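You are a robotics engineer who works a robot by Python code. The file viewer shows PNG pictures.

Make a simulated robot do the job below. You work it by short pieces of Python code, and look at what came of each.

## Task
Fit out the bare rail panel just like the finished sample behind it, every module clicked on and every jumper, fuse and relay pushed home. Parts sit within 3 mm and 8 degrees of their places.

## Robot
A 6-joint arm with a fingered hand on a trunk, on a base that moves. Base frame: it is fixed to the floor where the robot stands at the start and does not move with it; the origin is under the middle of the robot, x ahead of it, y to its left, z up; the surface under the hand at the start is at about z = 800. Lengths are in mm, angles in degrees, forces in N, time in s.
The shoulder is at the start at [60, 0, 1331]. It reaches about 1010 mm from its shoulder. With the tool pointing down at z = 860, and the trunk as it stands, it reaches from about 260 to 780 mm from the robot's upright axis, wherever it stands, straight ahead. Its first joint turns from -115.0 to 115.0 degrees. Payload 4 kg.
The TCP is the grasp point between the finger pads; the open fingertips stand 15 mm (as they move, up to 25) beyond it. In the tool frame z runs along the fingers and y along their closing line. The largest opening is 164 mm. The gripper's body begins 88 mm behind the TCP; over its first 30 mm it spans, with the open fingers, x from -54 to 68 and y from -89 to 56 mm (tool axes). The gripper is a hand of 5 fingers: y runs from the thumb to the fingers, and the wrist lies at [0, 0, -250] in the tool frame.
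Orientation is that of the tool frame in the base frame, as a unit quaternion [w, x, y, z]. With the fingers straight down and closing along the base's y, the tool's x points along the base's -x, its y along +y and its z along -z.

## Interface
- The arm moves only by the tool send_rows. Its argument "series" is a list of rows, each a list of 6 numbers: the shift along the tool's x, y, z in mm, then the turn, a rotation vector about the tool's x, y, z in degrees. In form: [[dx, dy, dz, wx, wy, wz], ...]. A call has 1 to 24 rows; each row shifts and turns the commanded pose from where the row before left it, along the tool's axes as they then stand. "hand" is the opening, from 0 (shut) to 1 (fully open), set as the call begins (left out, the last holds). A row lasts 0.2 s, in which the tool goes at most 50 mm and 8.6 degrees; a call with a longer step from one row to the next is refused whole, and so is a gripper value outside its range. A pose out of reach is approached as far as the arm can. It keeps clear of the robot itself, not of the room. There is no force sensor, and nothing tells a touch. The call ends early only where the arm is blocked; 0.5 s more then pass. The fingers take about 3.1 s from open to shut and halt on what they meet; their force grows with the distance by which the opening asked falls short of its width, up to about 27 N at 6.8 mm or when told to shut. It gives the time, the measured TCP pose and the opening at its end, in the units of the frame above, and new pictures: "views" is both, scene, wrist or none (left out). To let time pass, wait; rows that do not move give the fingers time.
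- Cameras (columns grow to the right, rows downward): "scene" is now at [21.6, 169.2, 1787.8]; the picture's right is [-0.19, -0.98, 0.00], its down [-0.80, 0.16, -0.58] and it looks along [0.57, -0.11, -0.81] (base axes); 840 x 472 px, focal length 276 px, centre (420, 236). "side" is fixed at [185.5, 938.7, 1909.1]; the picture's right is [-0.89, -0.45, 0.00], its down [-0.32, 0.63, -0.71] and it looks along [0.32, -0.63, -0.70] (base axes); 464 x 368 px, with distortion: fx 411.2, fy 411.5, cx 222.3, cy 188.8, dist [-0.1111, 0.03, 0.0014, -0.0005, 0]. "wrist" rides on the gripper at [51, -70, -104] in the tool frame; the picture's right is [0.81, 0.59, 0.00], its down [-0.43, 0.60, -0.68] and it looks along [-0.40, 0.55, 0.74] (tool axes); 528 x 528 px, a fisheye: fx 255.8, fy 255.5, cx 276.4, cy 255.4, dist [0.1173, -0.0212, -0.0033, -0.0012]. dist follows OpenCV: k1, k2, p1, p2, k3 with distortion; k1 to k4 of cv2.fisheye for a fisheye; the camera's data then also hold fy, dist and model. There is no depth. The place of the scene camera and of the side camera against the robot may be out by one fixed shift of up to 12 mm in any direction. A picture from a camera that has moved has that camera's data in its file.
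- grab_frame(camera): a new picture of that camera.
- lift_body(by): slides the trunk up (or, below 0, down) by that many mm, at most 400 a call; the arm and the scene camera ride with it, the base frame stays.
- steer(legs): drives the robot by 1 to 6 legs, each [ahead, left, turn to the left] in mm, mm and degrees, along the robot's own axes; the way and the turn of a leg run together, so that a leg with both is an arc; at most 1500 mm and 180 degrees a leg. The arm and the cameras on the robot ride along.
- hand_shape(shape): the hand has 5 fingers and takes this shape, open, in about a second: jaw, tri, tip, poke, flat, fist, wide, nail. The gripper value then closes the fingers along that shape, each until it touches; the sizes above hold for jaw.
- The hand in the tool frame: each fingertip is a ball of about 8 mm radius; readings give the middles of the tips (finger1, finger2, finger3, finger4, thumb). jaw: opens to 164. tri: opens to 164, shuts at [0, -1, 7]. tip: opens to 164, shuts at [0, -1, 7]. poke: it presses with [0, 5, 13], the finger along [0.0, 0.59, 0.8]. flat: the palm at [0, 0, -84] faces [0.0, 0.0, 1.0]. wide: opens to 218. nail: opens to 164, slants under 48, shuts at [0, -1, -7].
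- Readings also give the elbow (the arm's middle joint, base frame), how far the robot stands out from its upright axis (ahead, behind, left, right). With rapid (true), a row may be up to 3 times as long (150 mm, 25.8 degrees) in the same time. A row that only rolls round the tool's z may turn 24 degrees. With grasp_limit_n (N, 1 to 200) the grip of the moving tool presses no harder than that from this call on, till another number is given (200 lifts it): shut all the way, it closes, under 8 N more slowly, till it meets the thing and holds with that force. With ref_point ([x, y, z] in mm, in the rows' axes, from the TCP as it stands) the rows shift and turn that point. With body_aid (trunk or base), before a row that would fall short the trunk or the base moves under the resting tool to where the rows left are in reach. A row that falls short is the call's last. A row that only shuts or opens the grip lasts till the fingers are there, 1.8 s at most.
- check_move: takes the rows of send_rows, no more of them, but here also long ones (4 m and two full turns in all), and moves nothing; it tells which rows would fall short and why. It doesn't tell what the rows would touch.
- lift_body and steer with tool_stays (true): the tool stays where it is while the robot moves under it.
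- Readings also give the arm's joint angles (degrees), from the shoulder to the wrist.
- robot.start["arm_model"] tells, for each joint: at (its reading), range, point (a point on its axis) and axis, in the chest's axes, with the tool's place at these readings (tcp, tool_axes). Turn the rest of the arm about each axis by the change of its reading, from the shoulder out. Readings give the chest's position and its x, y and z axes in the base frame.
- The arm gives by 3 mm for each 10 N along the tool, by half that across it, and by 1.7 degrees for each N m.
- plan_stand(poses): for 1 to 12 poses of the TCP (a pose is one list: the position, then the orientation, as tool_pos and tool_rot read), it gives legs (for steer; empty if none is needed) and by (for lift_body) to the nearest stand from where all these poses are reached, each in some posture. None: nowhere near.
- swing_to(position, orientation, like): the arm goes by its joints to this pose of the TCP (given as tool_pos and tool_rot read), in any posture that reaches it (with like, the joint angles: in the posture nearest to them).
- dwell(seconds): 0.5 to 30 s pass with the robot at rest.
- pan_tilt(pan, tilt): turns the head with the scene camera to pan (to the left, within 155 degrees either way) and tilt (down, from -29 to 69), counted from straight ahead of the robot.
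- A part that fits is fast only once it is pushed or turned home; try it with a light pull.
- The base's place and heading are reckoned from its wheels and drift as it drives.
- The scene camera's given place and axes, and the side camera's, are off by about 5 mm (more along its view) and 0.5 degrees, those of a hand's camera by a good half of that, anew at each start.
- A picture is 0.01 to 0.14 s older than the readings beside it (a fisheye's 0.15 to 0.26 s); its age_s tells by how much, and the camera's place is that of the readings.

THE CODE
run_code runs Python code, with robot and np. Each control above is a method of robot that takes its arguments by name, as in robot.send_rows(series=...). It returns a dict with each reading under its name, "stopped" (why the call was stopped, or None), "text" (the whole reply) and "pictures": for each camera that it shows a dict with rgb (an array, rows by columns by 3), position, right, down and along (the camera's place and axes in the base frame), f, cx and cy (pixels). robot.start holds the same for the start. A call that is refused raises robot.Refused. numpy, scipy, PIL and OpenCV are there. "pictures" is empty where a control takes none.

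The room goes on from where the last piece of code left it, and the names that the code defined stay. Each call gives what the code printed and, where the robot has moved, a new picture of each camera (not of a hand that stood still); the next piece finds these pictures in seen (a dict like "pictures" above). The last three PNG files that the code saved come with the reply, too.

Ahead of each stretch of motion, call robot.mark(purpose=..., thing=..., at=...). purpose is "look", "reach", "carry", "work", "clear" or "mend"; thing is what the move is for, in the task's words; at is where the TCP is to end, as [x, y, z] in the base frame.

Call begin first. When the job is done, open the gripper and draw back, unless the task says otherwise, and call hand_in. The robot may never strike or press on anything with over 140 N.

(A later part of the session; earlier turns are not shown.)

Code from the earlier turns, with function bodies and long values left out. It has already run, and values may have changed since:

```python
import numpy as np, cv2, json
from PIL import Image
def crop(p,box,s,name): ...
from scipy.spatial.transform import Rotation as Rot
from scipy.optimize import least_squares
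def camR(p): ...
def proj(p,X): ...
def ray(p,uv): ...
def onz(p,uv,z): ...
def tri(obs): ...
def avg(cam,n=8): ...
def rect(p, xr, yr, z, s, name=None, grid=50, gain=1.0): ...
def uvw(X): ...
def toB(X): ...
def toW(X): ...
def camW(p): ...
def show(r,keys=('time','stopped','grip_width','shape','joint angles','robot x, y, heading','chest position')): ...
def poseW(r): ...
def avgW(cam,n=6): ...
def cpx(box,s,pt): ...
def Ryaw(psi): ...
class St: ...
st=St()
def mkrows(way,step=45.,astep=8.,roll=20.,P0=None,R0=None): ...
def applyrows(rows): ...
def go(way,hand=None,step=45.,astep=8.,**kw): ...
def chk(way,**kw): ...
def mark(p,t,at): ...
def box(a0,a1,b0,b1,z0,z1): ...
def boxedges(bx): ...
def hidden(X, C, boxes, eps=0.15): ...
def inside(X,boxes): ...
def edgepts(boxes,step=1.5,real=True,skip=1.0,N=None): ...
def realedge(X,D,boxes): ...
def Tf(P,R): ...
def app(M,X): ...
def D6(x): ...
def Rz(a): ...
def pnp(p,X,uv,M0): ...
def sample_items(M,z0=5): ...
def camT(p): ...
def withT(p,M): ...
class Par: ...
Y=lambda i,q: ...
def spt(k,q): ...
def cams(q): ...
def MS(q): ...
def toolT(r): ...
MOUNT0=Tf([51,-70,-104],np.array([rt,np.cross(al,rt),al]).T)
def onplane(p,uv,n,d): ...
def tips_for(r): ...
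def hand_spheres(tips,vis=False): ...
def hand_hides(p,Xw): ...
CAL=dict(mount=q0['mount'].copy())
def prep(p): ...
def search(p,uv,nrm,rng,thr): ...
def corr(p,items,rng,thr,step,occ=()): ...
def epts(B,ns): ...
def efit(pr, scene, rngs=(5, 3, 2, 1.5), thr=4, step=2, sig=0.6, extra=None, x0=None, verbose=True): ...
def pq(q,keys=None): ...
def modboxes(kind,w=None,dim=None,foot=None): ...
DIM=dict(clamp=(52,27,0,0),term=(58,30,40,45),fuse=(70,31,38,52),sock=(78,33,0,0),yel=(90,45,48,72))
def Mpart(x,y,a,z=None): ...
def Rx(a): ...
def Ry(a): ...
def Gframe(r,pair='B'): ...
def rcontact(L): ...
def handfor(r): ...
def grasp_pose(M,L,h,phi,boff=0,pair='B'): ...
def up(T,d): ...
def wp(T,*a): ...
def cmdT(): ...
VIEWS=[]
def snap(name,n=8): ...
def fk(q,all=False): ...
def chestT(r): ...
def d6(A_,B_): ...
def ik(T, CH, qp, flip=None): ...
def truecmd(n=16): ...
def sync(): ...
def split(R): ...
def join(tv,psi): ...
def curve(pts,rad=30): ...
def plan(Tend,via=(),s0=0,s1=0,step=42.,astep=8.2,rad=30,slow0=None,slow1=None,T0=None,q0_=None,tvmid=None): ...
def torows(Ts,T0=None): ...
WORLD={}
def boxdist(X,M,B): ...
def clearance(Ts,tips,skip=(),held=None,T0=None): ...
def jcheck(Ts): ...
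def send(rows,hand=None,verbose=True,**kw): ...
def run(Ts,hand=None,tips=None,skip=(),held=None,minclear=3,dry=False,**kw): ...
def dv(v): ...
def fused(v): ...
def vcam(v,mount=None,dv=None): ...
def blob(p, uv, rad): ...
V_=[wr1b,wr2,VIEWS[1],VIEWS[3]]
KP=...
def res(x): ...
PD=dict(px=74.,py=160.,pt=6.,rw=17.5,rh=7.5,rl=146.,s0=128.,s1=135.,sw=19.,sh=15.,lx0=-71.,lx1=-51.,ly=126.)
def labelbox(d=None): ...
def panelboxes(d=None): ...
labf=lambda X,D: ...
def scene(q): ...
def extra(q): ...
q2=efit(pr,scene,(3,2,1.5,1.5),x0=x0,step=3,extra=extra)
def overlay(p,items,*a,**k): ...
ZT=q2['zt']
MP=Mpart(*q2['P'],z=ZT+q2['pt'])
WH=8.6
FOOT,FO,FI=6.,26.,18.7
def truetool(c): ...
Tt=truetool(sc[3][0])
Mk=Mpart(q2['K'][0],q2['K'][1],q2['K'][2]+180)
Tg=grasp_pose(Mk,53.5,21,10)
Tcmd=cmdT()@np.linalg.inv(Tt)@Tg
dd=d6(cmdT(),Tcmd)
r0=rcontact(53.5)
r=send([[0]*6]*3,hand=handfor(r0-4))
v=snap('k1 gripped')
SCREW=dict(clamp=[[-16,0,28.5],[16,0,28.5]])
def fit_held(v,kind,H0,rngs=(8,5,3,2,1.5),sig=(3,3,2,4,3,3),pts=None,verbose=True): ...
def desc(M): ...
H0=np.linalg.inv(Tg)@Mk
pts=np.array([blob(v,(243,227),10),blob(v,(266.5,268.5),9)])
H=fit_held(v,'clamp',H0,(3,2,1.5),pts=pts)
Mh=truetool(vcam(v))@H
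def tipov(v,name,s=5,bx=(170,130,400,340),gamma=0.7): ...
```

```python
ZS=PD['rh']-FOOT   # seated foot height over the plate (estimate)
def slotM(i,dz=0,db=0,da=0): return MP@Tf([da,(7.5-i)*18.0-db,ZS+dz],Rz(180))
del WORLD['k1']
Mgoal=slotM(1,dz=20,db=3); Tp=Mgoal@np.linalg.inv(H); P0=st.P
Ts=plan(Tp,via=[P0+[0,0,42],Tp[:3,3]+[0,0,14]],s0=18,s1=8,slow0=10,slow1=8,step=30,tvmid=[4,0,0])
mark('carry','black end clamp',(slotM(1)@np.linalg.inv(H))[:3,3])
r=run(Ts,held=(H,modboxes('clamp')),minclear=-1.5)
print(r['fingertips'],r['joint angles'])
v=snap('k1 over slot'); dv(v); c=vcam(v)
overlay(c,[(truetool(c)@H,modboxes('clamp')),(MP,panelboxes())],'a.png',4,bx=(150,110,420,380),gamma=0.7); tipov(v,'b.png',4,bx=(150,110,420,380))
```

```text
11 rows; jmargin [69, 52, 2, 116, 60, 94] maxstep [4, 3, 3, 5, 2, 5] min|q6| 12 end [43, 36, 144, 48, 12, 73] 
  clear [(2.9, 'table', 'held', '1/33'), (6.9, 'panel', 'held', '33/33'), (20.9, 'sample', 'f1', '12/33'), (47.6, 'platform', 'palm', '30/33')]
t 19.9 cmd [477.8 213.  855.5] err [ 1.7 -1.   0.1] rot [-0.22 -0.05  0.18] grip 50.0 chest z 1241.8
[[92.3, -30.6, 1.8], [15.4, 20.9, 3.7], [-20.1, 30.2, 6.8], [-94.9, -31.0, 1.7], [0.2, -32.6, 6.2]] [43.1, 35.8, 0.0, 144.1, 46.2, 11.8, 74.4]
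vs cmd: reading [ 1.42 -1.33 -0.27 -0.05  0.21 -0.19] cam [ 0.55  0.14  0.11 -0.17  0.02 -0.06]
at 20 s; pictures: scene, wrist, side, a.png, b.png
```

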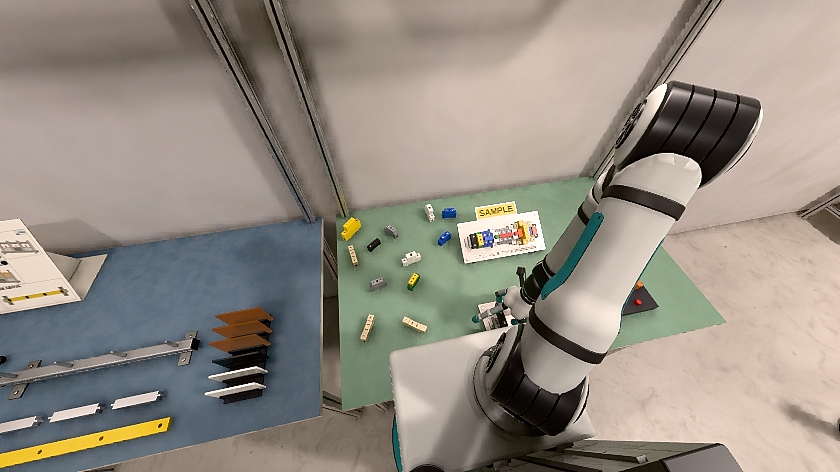

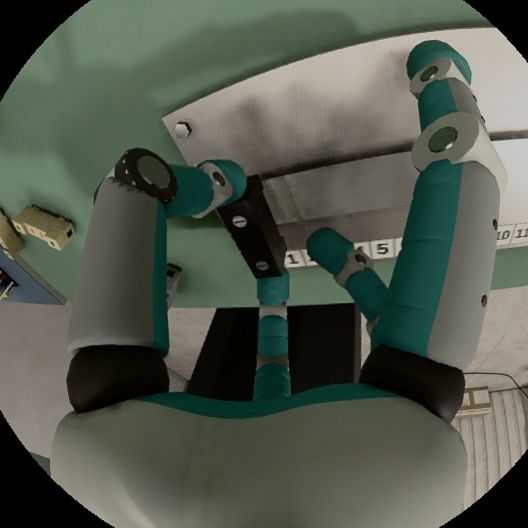

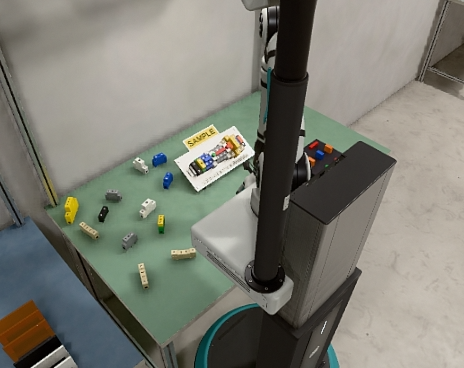

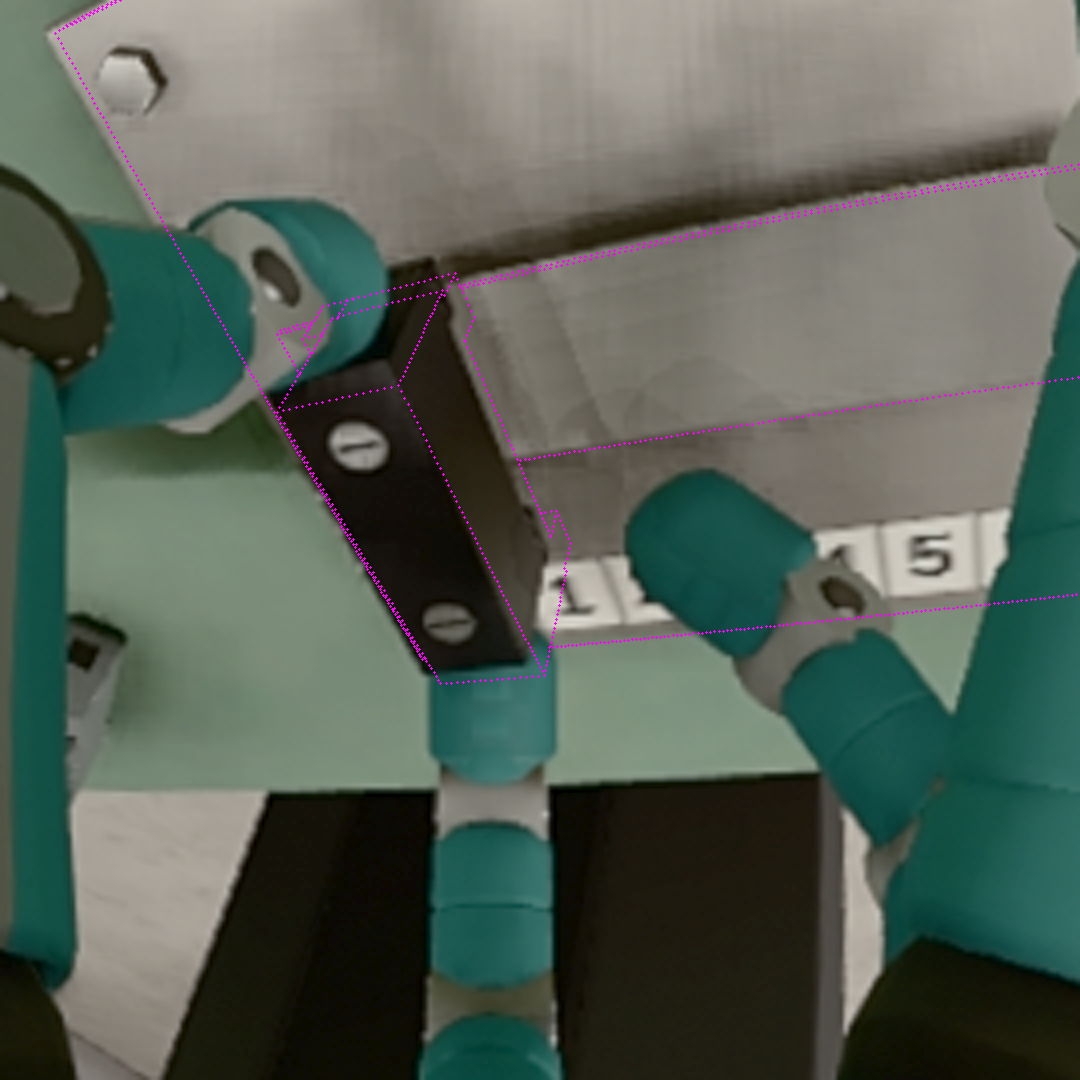

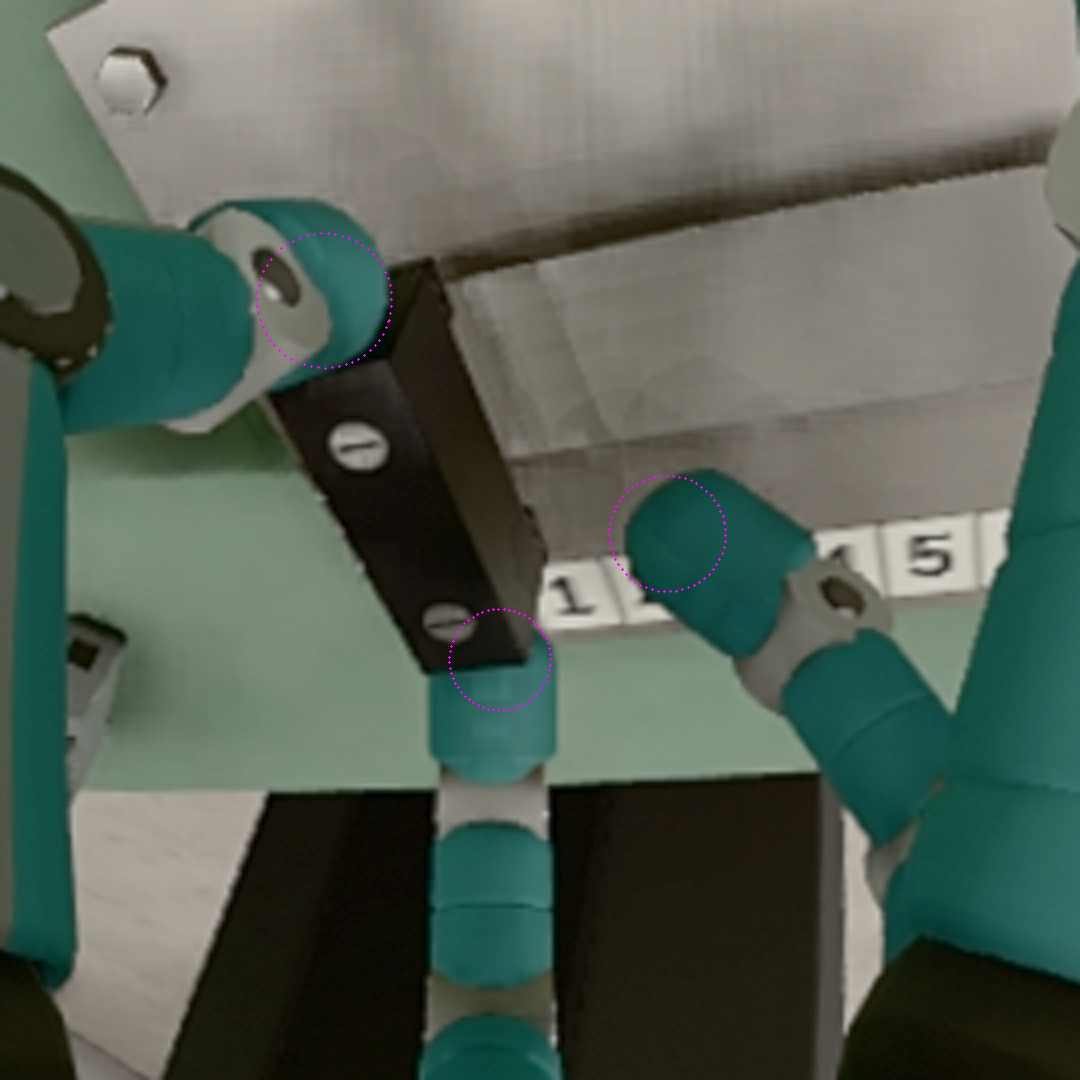

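```python
PLACED=[]   # (name, kind, M, boxes)
def fit_place(v,kind,H0,pts=None,rngs=(4,3,2,1.5),hsig=(3,3,2,4,3,3),B=None,verbose=True,vs=(.8,.8,.8,.15,.15,.25)):
    pr=Par(); pr.add('v',np.zeros(6),vs); pr.add('h',np.zeros(6),hsig); B=modboxes(kind) if B is None else B
    off=Tf([0,0,B[0][1][2]*0.7],np.eye(3)); offi=np.linalg.inv(off); Hq=lambda q:H0@off@D6(q['h'])@offi
    fixed=[(MP,panelboxes()),(MP,labelbox(),labf)]+[(p[2],p[3]) for p in PLACED]
    def scene(q):
        c=vcam(v,dv=q['v']); return [(c,[(truetool(c)@Hq(q),B)]+fixed,[])]
    ct=withT(v,MOUNT0@D6(CAL['mount'])); x0=np.zeros(12); ex=None
    if pts is not None:
        ex=lambda q:(proj(ct,app(Hq(q),np.array(SCREW[kind])))-pts).ravel()/0.25
        x0[6:]=least_squares(lambda x:np.r_[ex(dict(h=x)),x/np.array(hsig)],np.zeros(6)).x
    q=efit(pr,scene,rngs,thr=2.5,step=2.5,extra=ex,x0=x0,verbose=verbose)
    if verbose: pq(q)
    c,its,_=scene(q)[0]; v['dv']=q['v']; v['H']=Hq(q); v['kind']=kind
    return Hq(q),truetool(c),c,its
pts=np.array([blob(v,(239,221),10),blob(v,(262,265),9)])
H,Tt,c,its=fit_place(v,'clamp',H,pts)
print('module vs slot',np.round(d6(slotM(1),Tt@H),2)); print(np.round(app(np.linalg.inv(H),np.array(st.r['fingertips'])),1))
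overlay(c,its,'a.png',7,bx=(205,160,310,290),gamma=0.6,both=True); overlay(c,its,'b.png',3,bx=(140,10,528,300),gamma=0.8);
```

```text
fit n=351 median 0.21 px, inliers 0.94
   v [ 1.49  1.11 -0.58  0.08 -0.07  0.06] +- [0.18 0.1  0.15 0.08 0.08 0.05]
   h [-3.31 -1.1   0.14 -3.16 -1.51 -1.17] +- [0.32 0.22 0.38 0.26 0.36 0.22]
module vs slot [-2.64  3.11 20.33 -3.12 -1.51 -1.11]
[[-59.2  89.6  14. ]
 [ 13.1  32.1  19.5]
 [ 32.6   0.9  20.8]
 [ -3.  -87.   40.4]
 [-33.4   1.5  22.7]]
at 20 s; pictures: a.png, b.png
```

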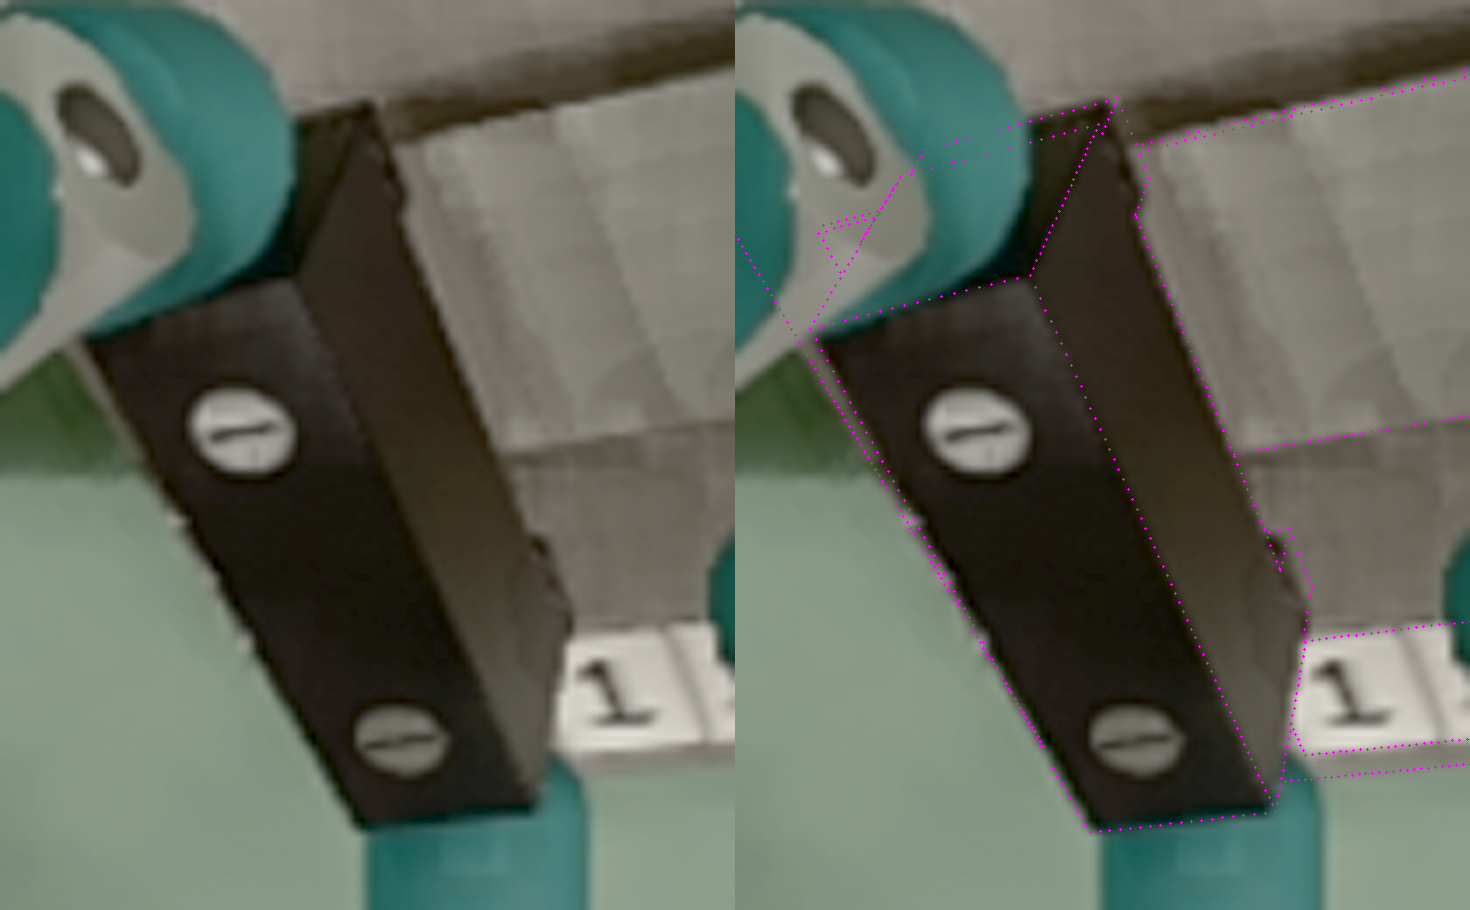

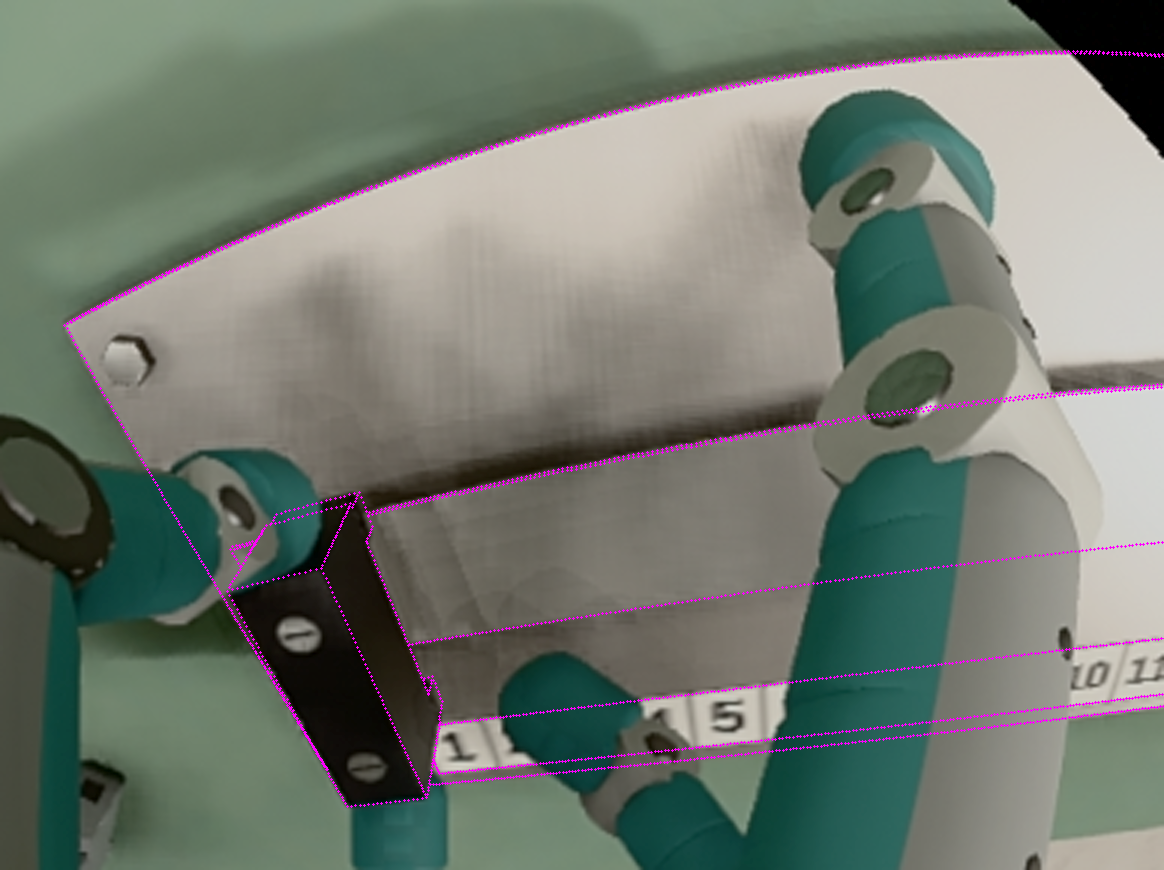

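```python
FW=7.6
def modboxes(kind,w=None,dim=None,foot=None):
    w=WH if w is None else w; L,H,Lt,Ht=DIM[kind] if dim is None else dim; F,fo,fi,fw=(FOOT,FO,FI,FW) if foot is None else foot
    B=[box(-L/2,L/2,-w,w,F,H),box(-fo,-fi,-fw,fw,0,F),box(fi,fo,-fw,fw,0,F)]
    if kind in('term','fuse','yel'): B.append(box(-Lt/2,Lt/2,-w,w,H,Ht))
    return B
vs1=v; vg=VIEWS[-3]; print(vg['name'])
V2=V_+[vg,vs1]
pr=Par(); pr.add('mount',np.zeros(6),[2.5]*3+[.35]*3)
for i in range(6): pr.add('v%d'%i,np.zeros(6),[.5]*3+[.12,.12,.2])
pr.add('K',q2['K'],[3,3,3]); pr.add('zt',800,1.); pr.add('dim',[53.5,28],1); pr.add('w',8.6,.5); pr.add('foot',[6,26,18.7,7.8],[1,1.5,1,1]); pr.add('P',q2['P'],[2,2,.5]); pr.add('h',np.zeros(6),3)
for k,sg in dict(px=1,py=1.5,pt=.7,rw=.3,rh=1,ft=.5,rl=2,s0=1.5,s1=1.5,sw=1.5,sh=2,lx0=1.5,lx1=1.5,ly=1).items(): pr.add(k,PD[k],sg)
H1=H.copy()
def scene(q):
    M=Mpart(*q['P'],z=q['zt']+q['pt']); B=modboxes('clamp',q['w'],(*q['dim'],0,0),q['foot']); its=[(M,panelboxes(q)),(M,labelbox(q),labf)]; out=[]
    for i,v_ in enumerate(V2):
        c=vcam(v_,q['mount'],q['v%d'%i]); Mc=Mpart(*q['K'],z=q['zt']) if i<5 else v_['Tf']@D6(q['v5'])@H1@D6(q['h'])
        out.append((c,its+[(Mc,B)],[]))
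    return out
KP2=KP+[(blob(vg,(260,265),8),blob(vg,(236,220),10)),pts]
def extra(q):
    return np.concatenate([(proj(c,app(it[2][0],np.array([[-16,0,q['dim'][1]+.5],[16,0,q['dim'][1]+.5]])))-np.array(KP2[i])).ravel()/0.25 for i,(c,it,_) in enumerate(scene(q))])
x0=np.array(pr.v); x0[:30]=q2['_x'][:30]; x0[pr.idx['v4']]=q2['v3']; x0[pr.idx['v5']]=vs1['dv']
q3=efit(pr,scene,(4,3,2,1.5),x0=x0,step=3,extra=extra,thr=2.5); pq(q3); print(np.round(extra(q3),1))
sc=scene(q3); print('cam in tool',(MOUNT0@D6(q3['mount']))[:3,3])
print('module vs slot',np.round(d6(sc[5][1][0][0]@Tf([0,117,q3['rh']-q3['foot'][0]],Rz(180)),sc[5][1][2][0]),2))
overlay(sc[5][0],sc[5][1],'a.png',7,bx=(205,160,310,290),gamma=0.6,both=True); overlay(sc[5][0],sc[5][1],'b.png',3,bx=(140,10,528,300),gamma=0.8); overlay(sc[4][0],sc[4][1],'c.png',5,bx=(150,160,330,390),gamma=0.7);
```

```text
k1 at grasp
fit n=2238 median 0.14 px, inliers 0.94
   mount [ 2.8   2.91  3.45 -0.06  0.04  0.43] +- [0.43 0.71 0.75 0.08 0.12 0.12]
   v0 [ 0.02 -0.09  0.05  0.03  0.11  0.07] +- [0.44 0.45 0.42 0.08 0.09 0.09]
   v1 [ 0.2   0.79  0.91 -0.14 -0.04  0.16] +- [0.37 0.38 0.38 0.1  0.1  0.08]
   v2 [-0.44 -0.51 -0.74 -0.   -0.03  0.18] +- [0.35 0.36 0.31 0.11 0.11 0.09]
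   v3 [-0.38 -0.15 -0.   -0.08 -0.02 -0.4 ] +- [0.33 0.33 0.34 0.08 0.09 0.09]
   v4 [ 0.28 -0.29  0.64  0.1   0.01  0.09] +- [0.34 0.33 0.33 0.08 0.08 0.09]
   v5 [ 0.33  0.46 -0.84  0.09  0.    0.03] +- [0.4  0.38 0.29 0.09 0.09 0.09]
   K [594.43 302.53  67.26] +- [0.29 0.27 0.18]
   zt 800.2 +- 0.88
   dim [53.43 27.77] +- [0.16 0.16]
   w 8.56 +- 0.04
   foot [ 6.28 25.92 19.41  8.11] +- [0.26 0.16 0.27 0.14]
   P [ 4.7192e+02  1.1117e+02 -4.7000e-01] +- [0.48 0.4  0.14]
   h [-0.71  0.8   0.25  0.16  0.5  -0.61] +- [0.5  0.35 0.99 0.33 0.38 0.28]
   px 74.98 +- 0.14
   py 160.08 +- 0.24
   pt 7.26 +- 0.11
   rw 17.58 +- 0.05
   rh 7.5 +- 0.11
   ft 0.21 +- 0.11
   rl 145.3 +- 0.24
   s0 127.8 +- 0.24
   s1 134.56 +- 0.23
   sw 20.14 +- 0.17
   sh 18.1 +- 0.18
   lx0 -70.16 +- 0.18
   lx1 -51.0 +- 0.15
   ly 126.07 +- 0.41
[ 0.4 -0.7  0.3  0.1  0.1 -0.1 -0.6 -0.   0.7 -0.3 -0.   1.1 -0.9  0.2
  1.2  0.4  1.9 -0.  -0.2  1.1  0.4  0.3 -0.4  0.4]
cam in tool [  50.63514593  -64.7324009  -103.41998415]
module vs slot [-3.27  3.61 21.78 -2.88 -1.   -1.47]
at 20 s; pictures: a.png, b.png, c.png
```

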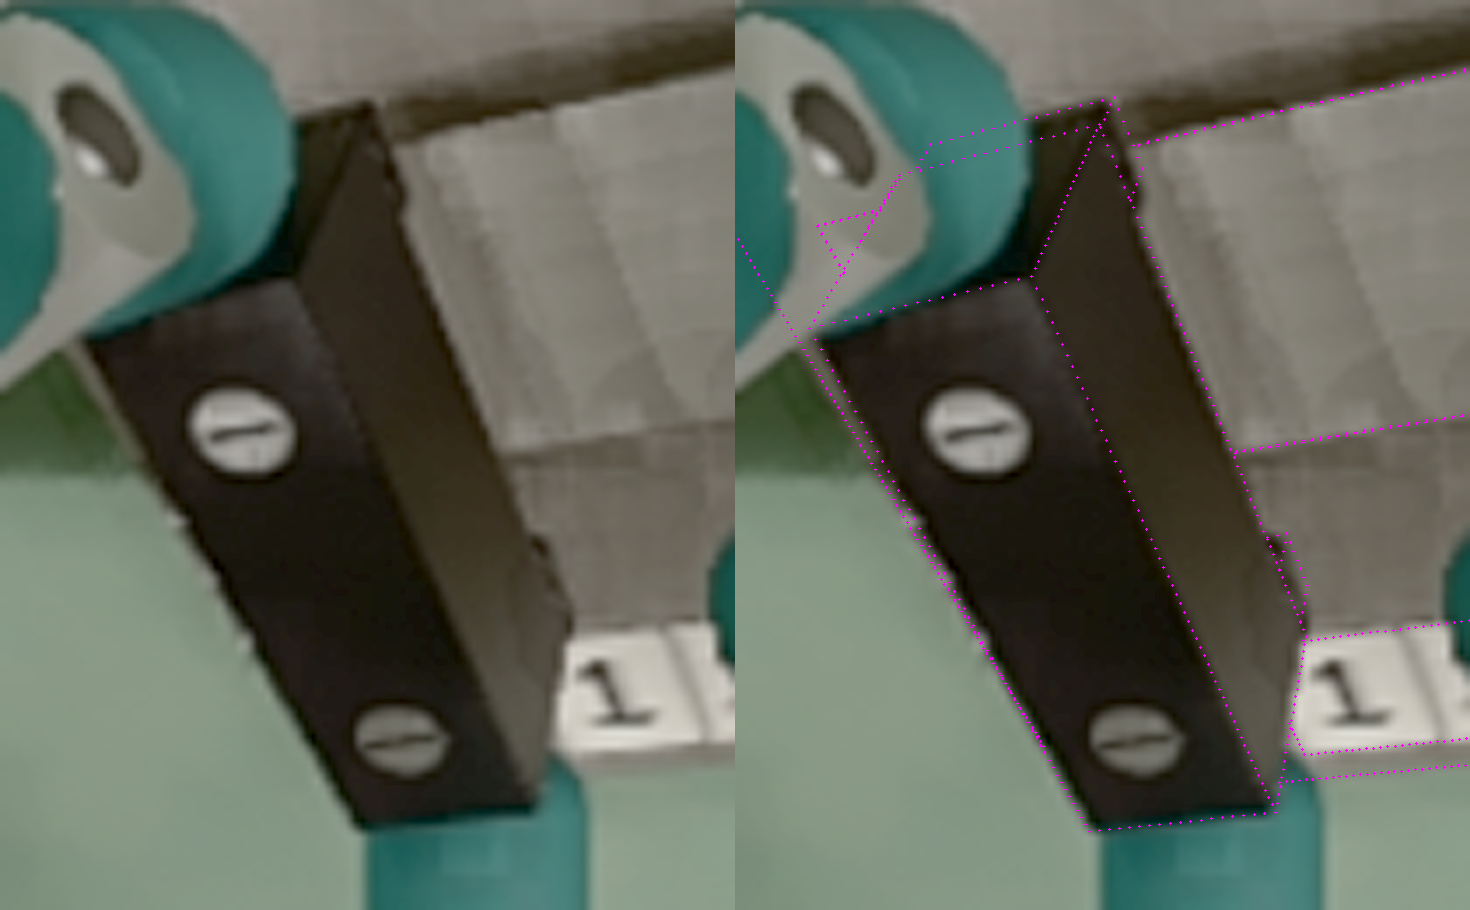

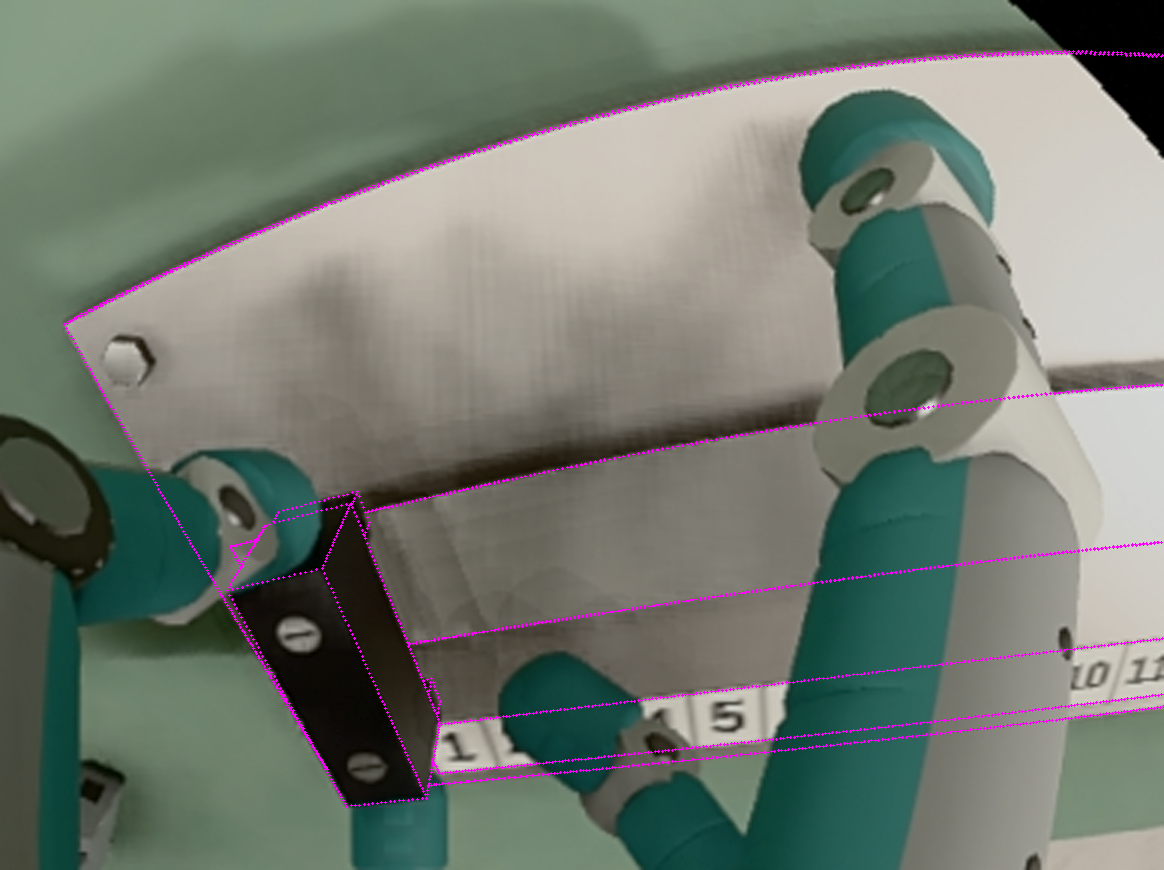

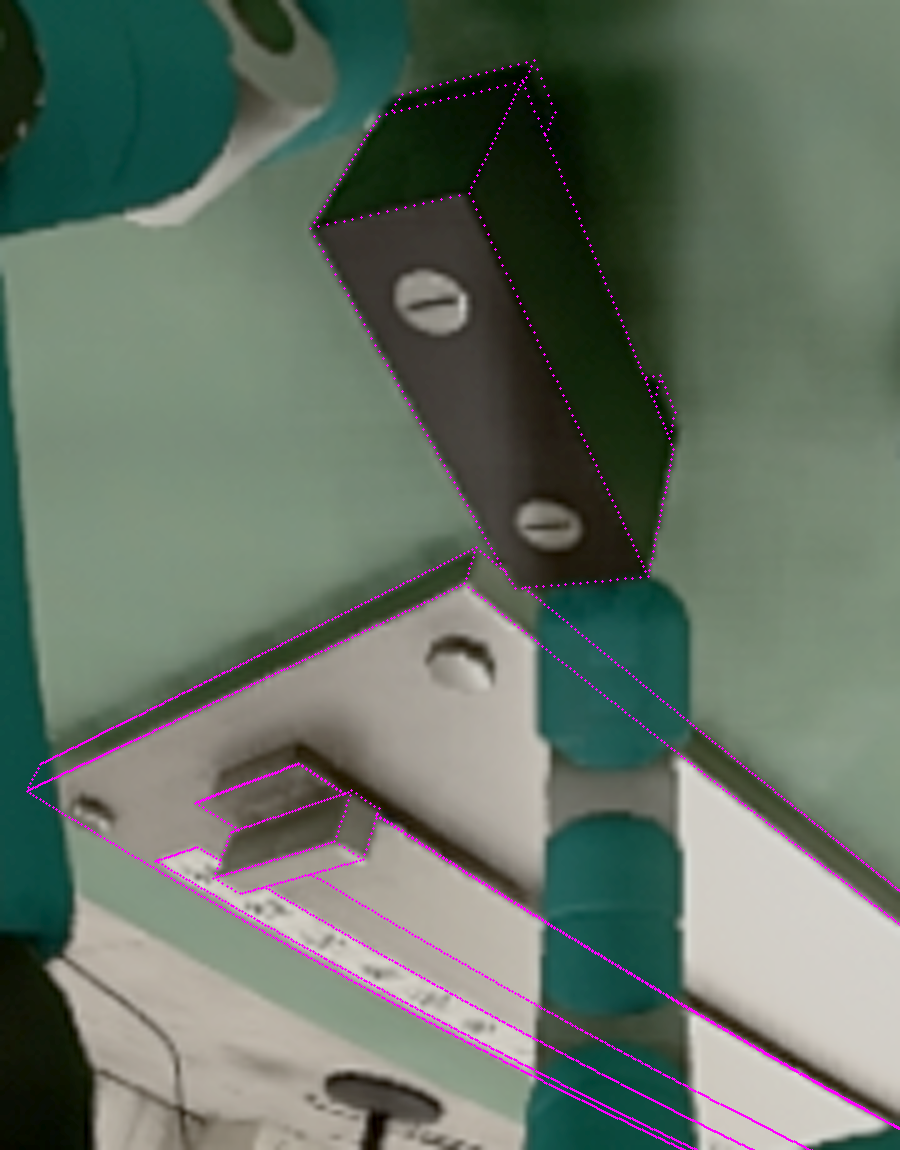

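```python
def resplot(c,its,name,s=3,bx=(0,0,528,400),rng=3,mag=6,thr=2.5):
    im=cv2.resize(np.ascontiguousarray(c['rgb'][bx[1]:bx[3],bx[0]:bx[2]]),None,fx=s,fy=s,interpolation=cv2.INTER_CUBIC); im=(255*(im/255.)**0.8).astype(np.uint8)
    for o in corr(c,its,rng,thr,2.5):
        for u,t,w in zip(o['uv'],o['t'],o['w']):
            a=(u-bx[:2]+.5)*s; b=a+(t-u)*s*mag
            if w>0.1: cv2.line(im,tuple(a.astype(int).tolist()),tuple(b.astype(int).tolist()),(255,0,0) if w>.5 else (255,255,0),1)
            cv2.circle(im,tuple(a.astype(int).tolist()),1,(0,0,255),-1)
    Image.fromarray(im).save(name)
resplot(sc[5][0],sc[5][1],'a.png',4,(140,10,528,300))
rect(sc[5][0],(385,560),(20,280),MP[2,3],5,'b.png',0);
```

```text
at 20 s; pictures: a.png, b.png
```

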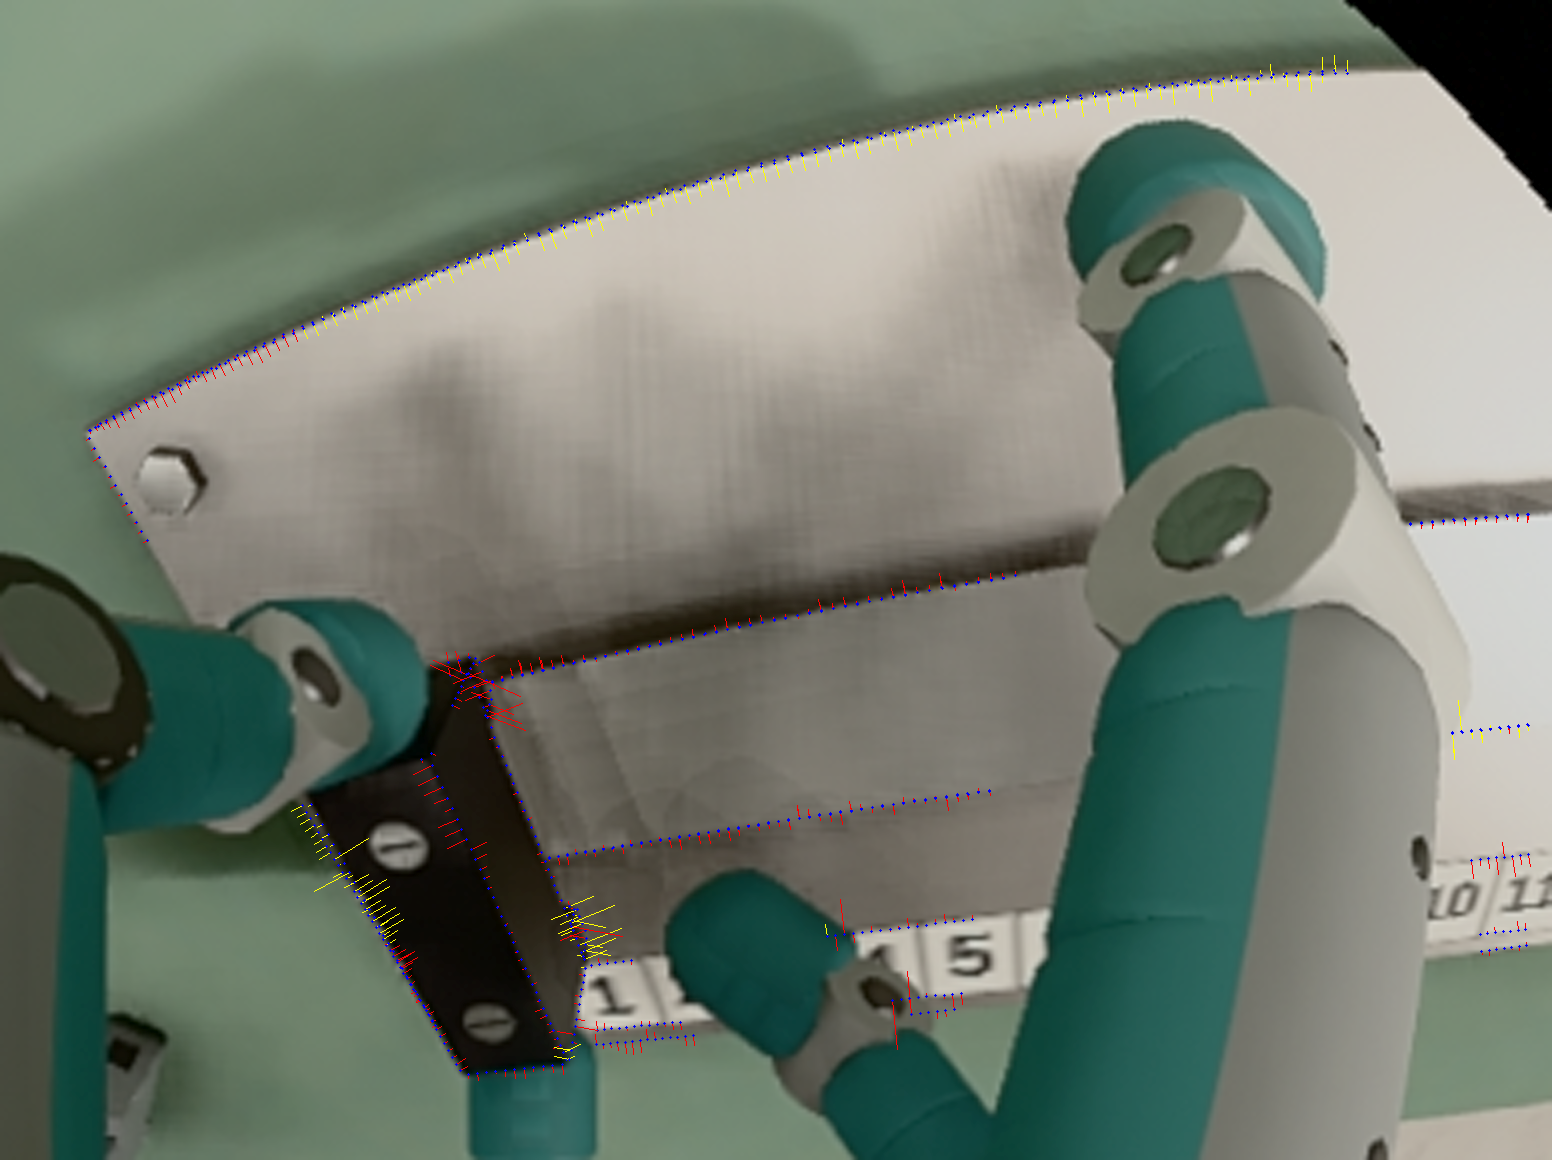

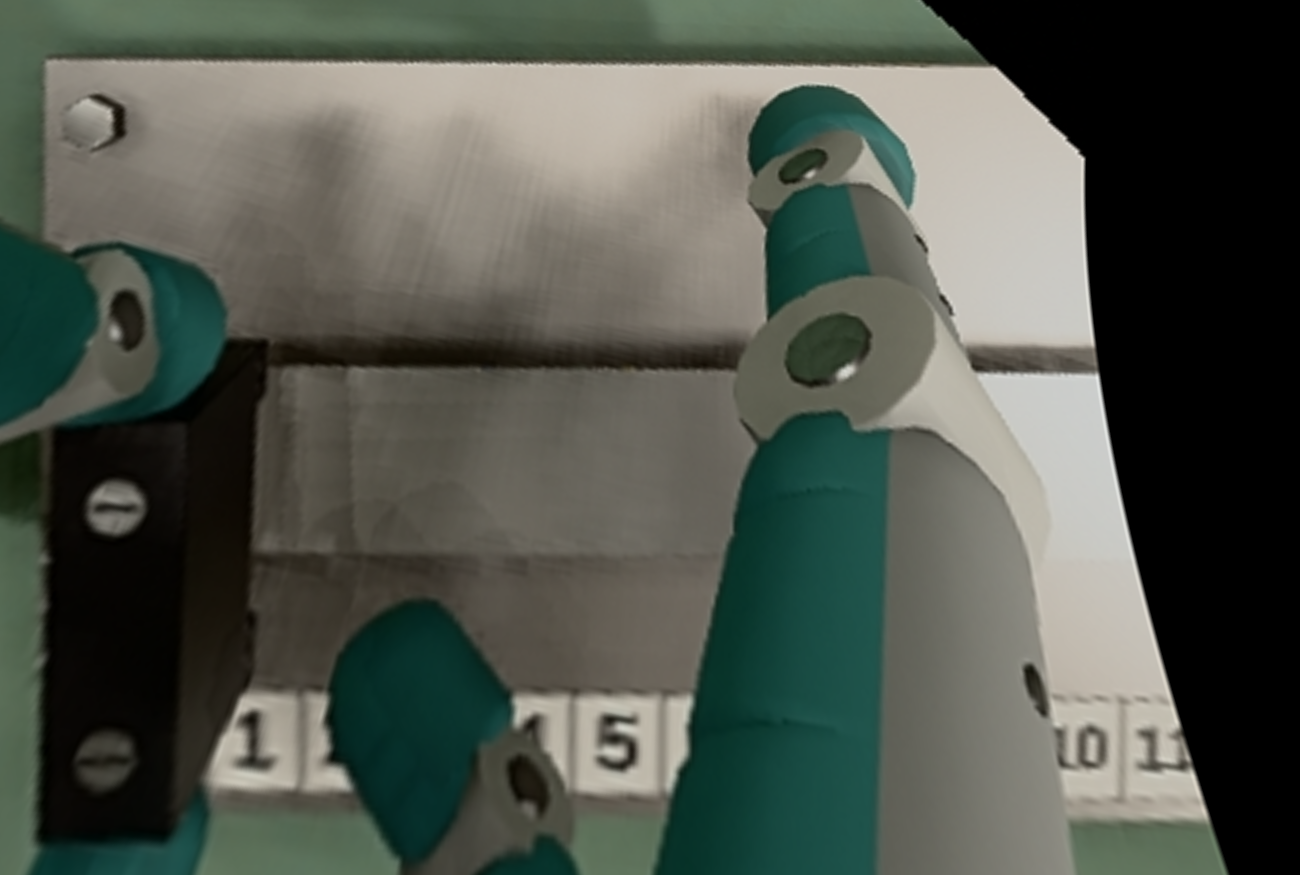

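```python
def adopt(q):
    global MP,ZT
    CAL['mount']=q['mount']; ZT=q['zt']
    for k in PD: PD[k]=q[k]
    MP=Mpart(*q['P'],z=ZT+q['pt']); WORLD['panel']=(MP,panelboxes()); WORLD['table']=(np.eye(4),[box(330,1050,-515,723,770,ZT)])
adopt(q3); PD['ft']=0.2; FOOT,FO,FI,FW=6.,26.,19.,8.1; DIM['clamp']=(53.5,27.8,0,0); ZS=PD['rh']-FOOT
_pb=panelboxes
def panelf(X,D): return X[:,2]>-1      # plate: top edges only
c=sc[5][0]; Tt=truetool(c); H=np.linalg.inv(Tt)@sc[5][1][2][0]
def tocmd(Tt,Tgoal): return cmdT()@np.linalg.inv(Tt)@Tgoal
Tn=tocmd(Tt,slotM(1,dz=7.5,db=0.5)@np.linalg.inv(H)); print(np.round(d6(cmdT(),Tn),2))
r=run(plan(Tn,via=[Tn[:3,3]+[0,0,9]],step=8,slow1=4,s1=5),held=(H,modboxes('clamp')),minclear=0)
print(r['fingertips'],r['joint angles'])
v=snap('k1 low'); dv(v)
def screws(v,H,kind,rad=10):
    ct=withT(v,MOUNT0@D6(CAL['mount'])); X=app(H,np.array(SCREW[kind])); U=proj(ct,X)
    return np.array([blob(v,u,rad*135/np.linalg.norm(x-ct['position'])) for u,x in zip(U,X)])
SCREW['clamp']=[[-16,0,28.3],[16,0,28.3]]
H,Tt,c,its=fit_place(v,'clamp',H,screws(v,H,'clamp'),hsig=(2,2,.7,2,.7,2))
print('module vs slot',np.round(d6(slotM(1),Tt@H),2)); print(np.round(app(np.linalg.inv(H),np.array(st.r['fingertips'])),1))
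overlay(c,its,'a.png',7,bx=(205,160,310,290),gamma=0.6,both=True);
```

```text
[-2.52  2.79 14.01 -0.17  2.96 -1.64]
3 rows; jmargin [70, 55, 1, 86, 72, 111] maxstep [1, 1, 1, 15, 3, 15] min|q6| 7 end [41, 38, 146, 78, 7, 42] 
  clear [(1.5, 'panel', 'held', '9/9'), (15.6, 'table', 'held', '9/9'), (52.4, 'platform', 'palm', '1/9'), (64.0, 'g3', 'f4', '9/9')]
t 21.0 cmd [474.4 217.6 842.2] err [-0.2 -0.7  1.9] rot [ 0.15  0.17 -0.23] grip 50.6 chest z 1241.8
[[94.1, -31.1, 2.1], [14.7, 21.3, 4.6], [-20.1, 28.2, 7.2], [-94.5, -31.0, 2.4], [0.1, -33.1, 5.4]] [41.4, 38.1, 0.0, 145.6, 74.9, 7.5, 45.9]
vs cmd: reading [ 0.35  0.25 -2.01 -0.08 -0.18  0.25] cam [ 0.65  0.29 -1.48 -0.13 -0.1   0.19]
fit n=709 median 0.18 px, inliers 0.96
   v [ 0.04  0.18  0.48  0.25 -0.03 -0.02] +- [0.11 0.05 0.09 0.06 0.06 0.02]
   h [ 0.4  -0.13 -0.42 -1.57  0.11  0.64] +- [0.25 0.16 0.31 0.25 0.3  0.19]
module vs slot [ 0.67 -0.91  6.91 -1.87  0.15  0.38]
[[-60.   90.7  15.3]
 [ 13.8  30.8  19.8]
 [ 30.8  -0.4  21. ]
 [ -3.2 -87.8  37.6]
 [-33.7   0.7  23.4]]
at 21 s; pictures: scene, wrist, side, a.png
```

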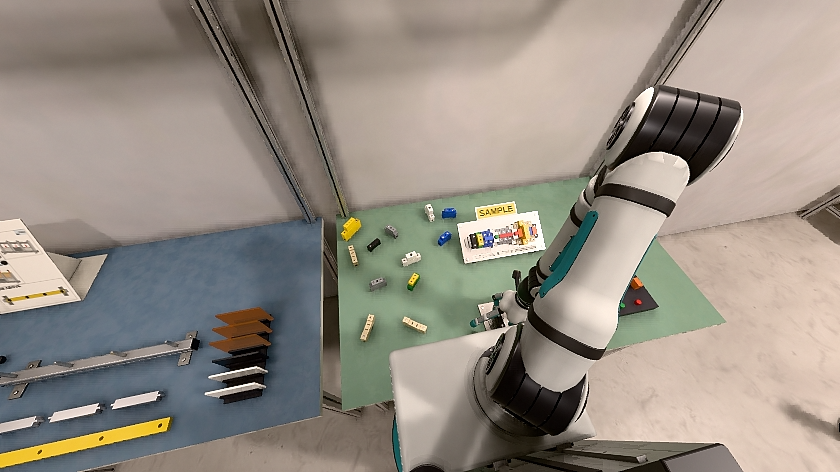

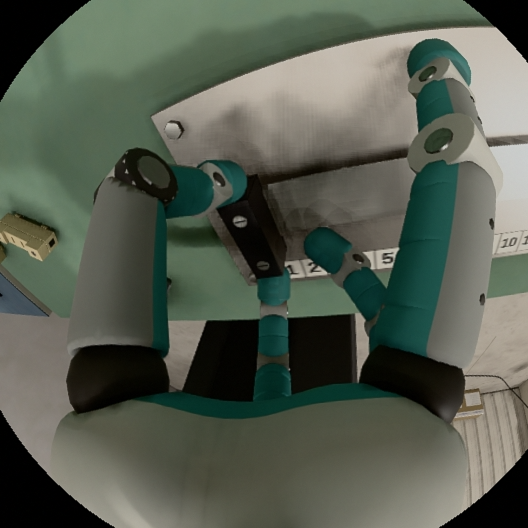

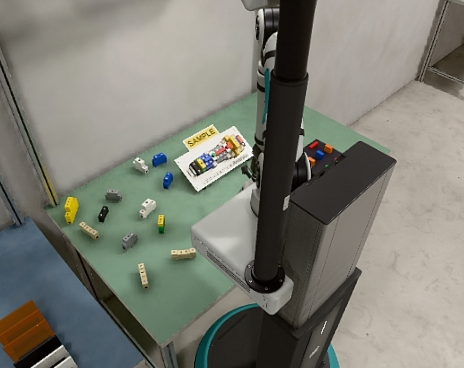

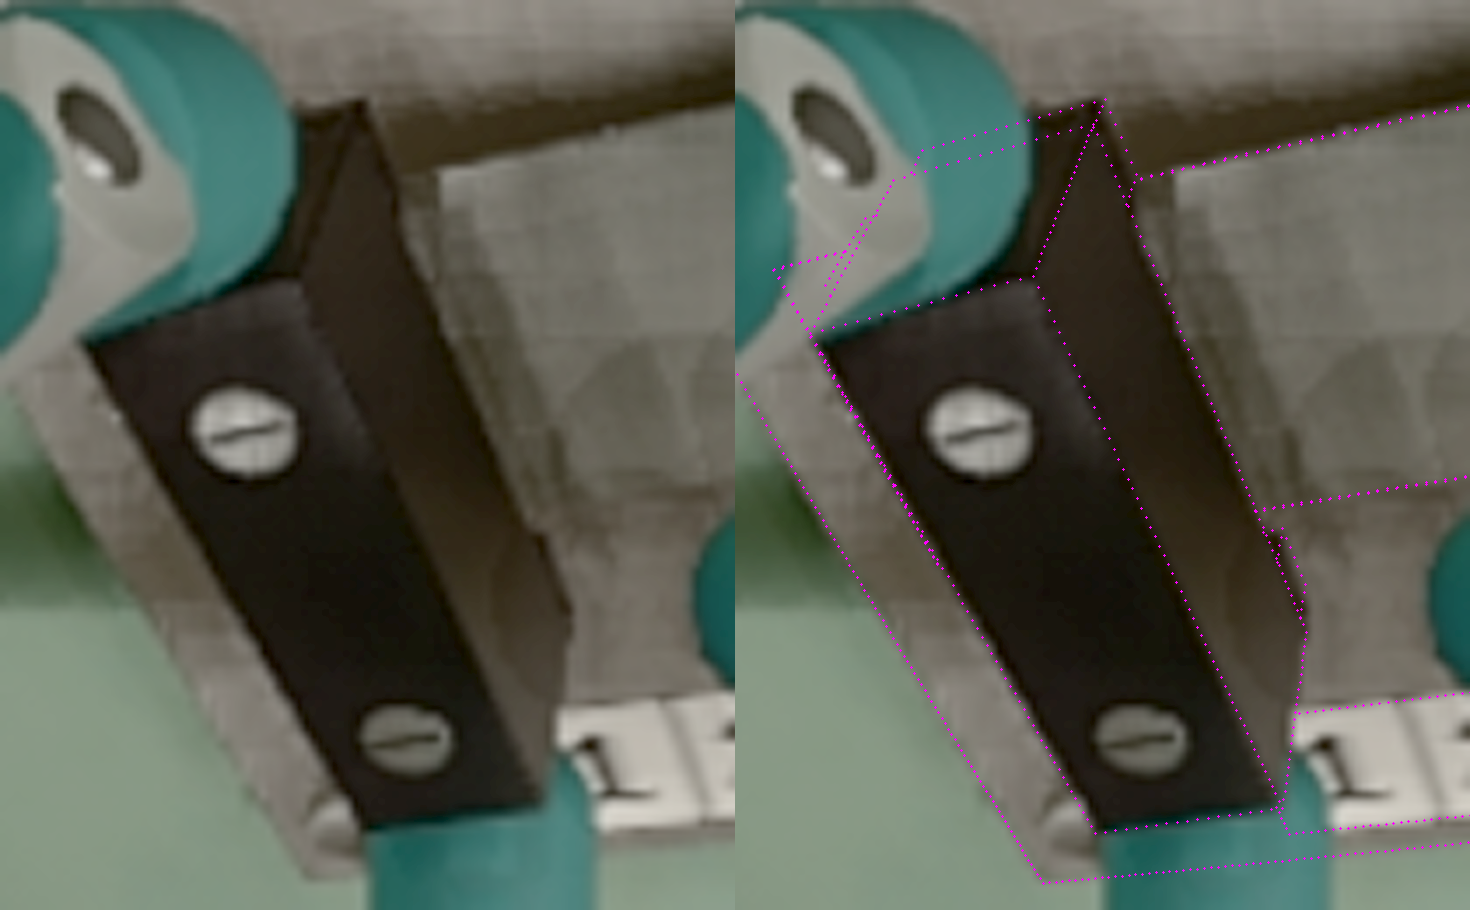

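```python
def shiftW(d,n=1):
    T=cmdT(); return [Tf(T[:3,3]+np.array(d,float)*(i+1)/n,T[:3,:3]) for i in range(n)]
def slotvec(i,d): return slotM(i)[:3,:3]@np.array(d,float)
T1=Tf(st.P+slotvec(1,[-0.67,0.3,-0.5]),st.R); Ts=[T1]+[up(T1,-d) for d in(3,5.5,7.4)]
mark('work','black end clamp',Ts[-1][:3,3])
r=run(Ts,minclear=0); print(r['fingertips'])
def look(name,kind,i,hsig=(2,2,1.5,2.5,1.5,2),fn='a.png',pts=True,bx=None,contact=False):
    global H,Tt,c,its,v
    v=snap(name); v['contact']=contact; dv(v)
    H,Tt,c,its=fit_place(v,kind,H,screws(v,H,kind) if pts else None,hsig=hsig,verbose=False)
    print('module vs slot',np.round(d6(slotM(i),Tt@H),2),' tool true-cmd',np.round(Tt[:3,3]-st.P,2)); print('tips in module',np.round(app(np.linalg.inv(H),np.array(st.r['fingertips'])),1).tolist())
    if bx is None:
        U=proj(c,app(Tt@H,edgepts(its[0][1],5)[0])); bx=tuple(int(a) for a in np.r_[U.min(0)-14,U.max(0)+22])
    overlay(c,its,fn,max(3,min(7,int(750/(bx[2]-bx[0])))),bx=bx,gamma=0.7,both=True)
look('k1 seat','clamp',1,contact=True)
```

```text
4 rows; jmargin [71, 57, 2, 78, 74, 130] maxstep [0, 1, 0, 3, 0, 3] min|q6| 7 end [41, 40, 145, 86, 7, 35] 
  clear [(3.3, 'panel', 'f2', '12/12'), (11.9, 'table', 'f1', '12/12'), (58.7, 'platform', 'palm', '1/12'), (62.3, 'g3', 'f4', '12/12')]
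t 22.3 cmd [475.  217.2 834.3] err [-0.6  0.2  2.1] rot [ 0.25  0.11 -0.07] grip 51.0 chest z 1241.9
[[90.1, -30.8, 5.0], [16.3, 22.2, 5.4], [-20.2, 28.6, 6.4], [-90.8, -30.1, 4.6], [0.1, -33.1, 5.4]]
vs cmd: reading [-0.68  0.4  -2.07 -0.01 -0.27  0.09] cam [-0.42 -0.9  -2.92 -0.02 -0.26  0.12]
module vs slot [ 1.   -0.94  2.92  0.34 -0.44  0.16]  tool true-cmd [-0.85  0.09  2.68]
tips in module [[-59.1, 86.6, 8.4], [13.9, 32.9, 15.6], [31.1, 0.4, 19.8], [-3.2, -83.1, 36.7], [-33.8, 1.2, 22.1]]
at 22 s; pictures: scene, wrist, side, a.png
```

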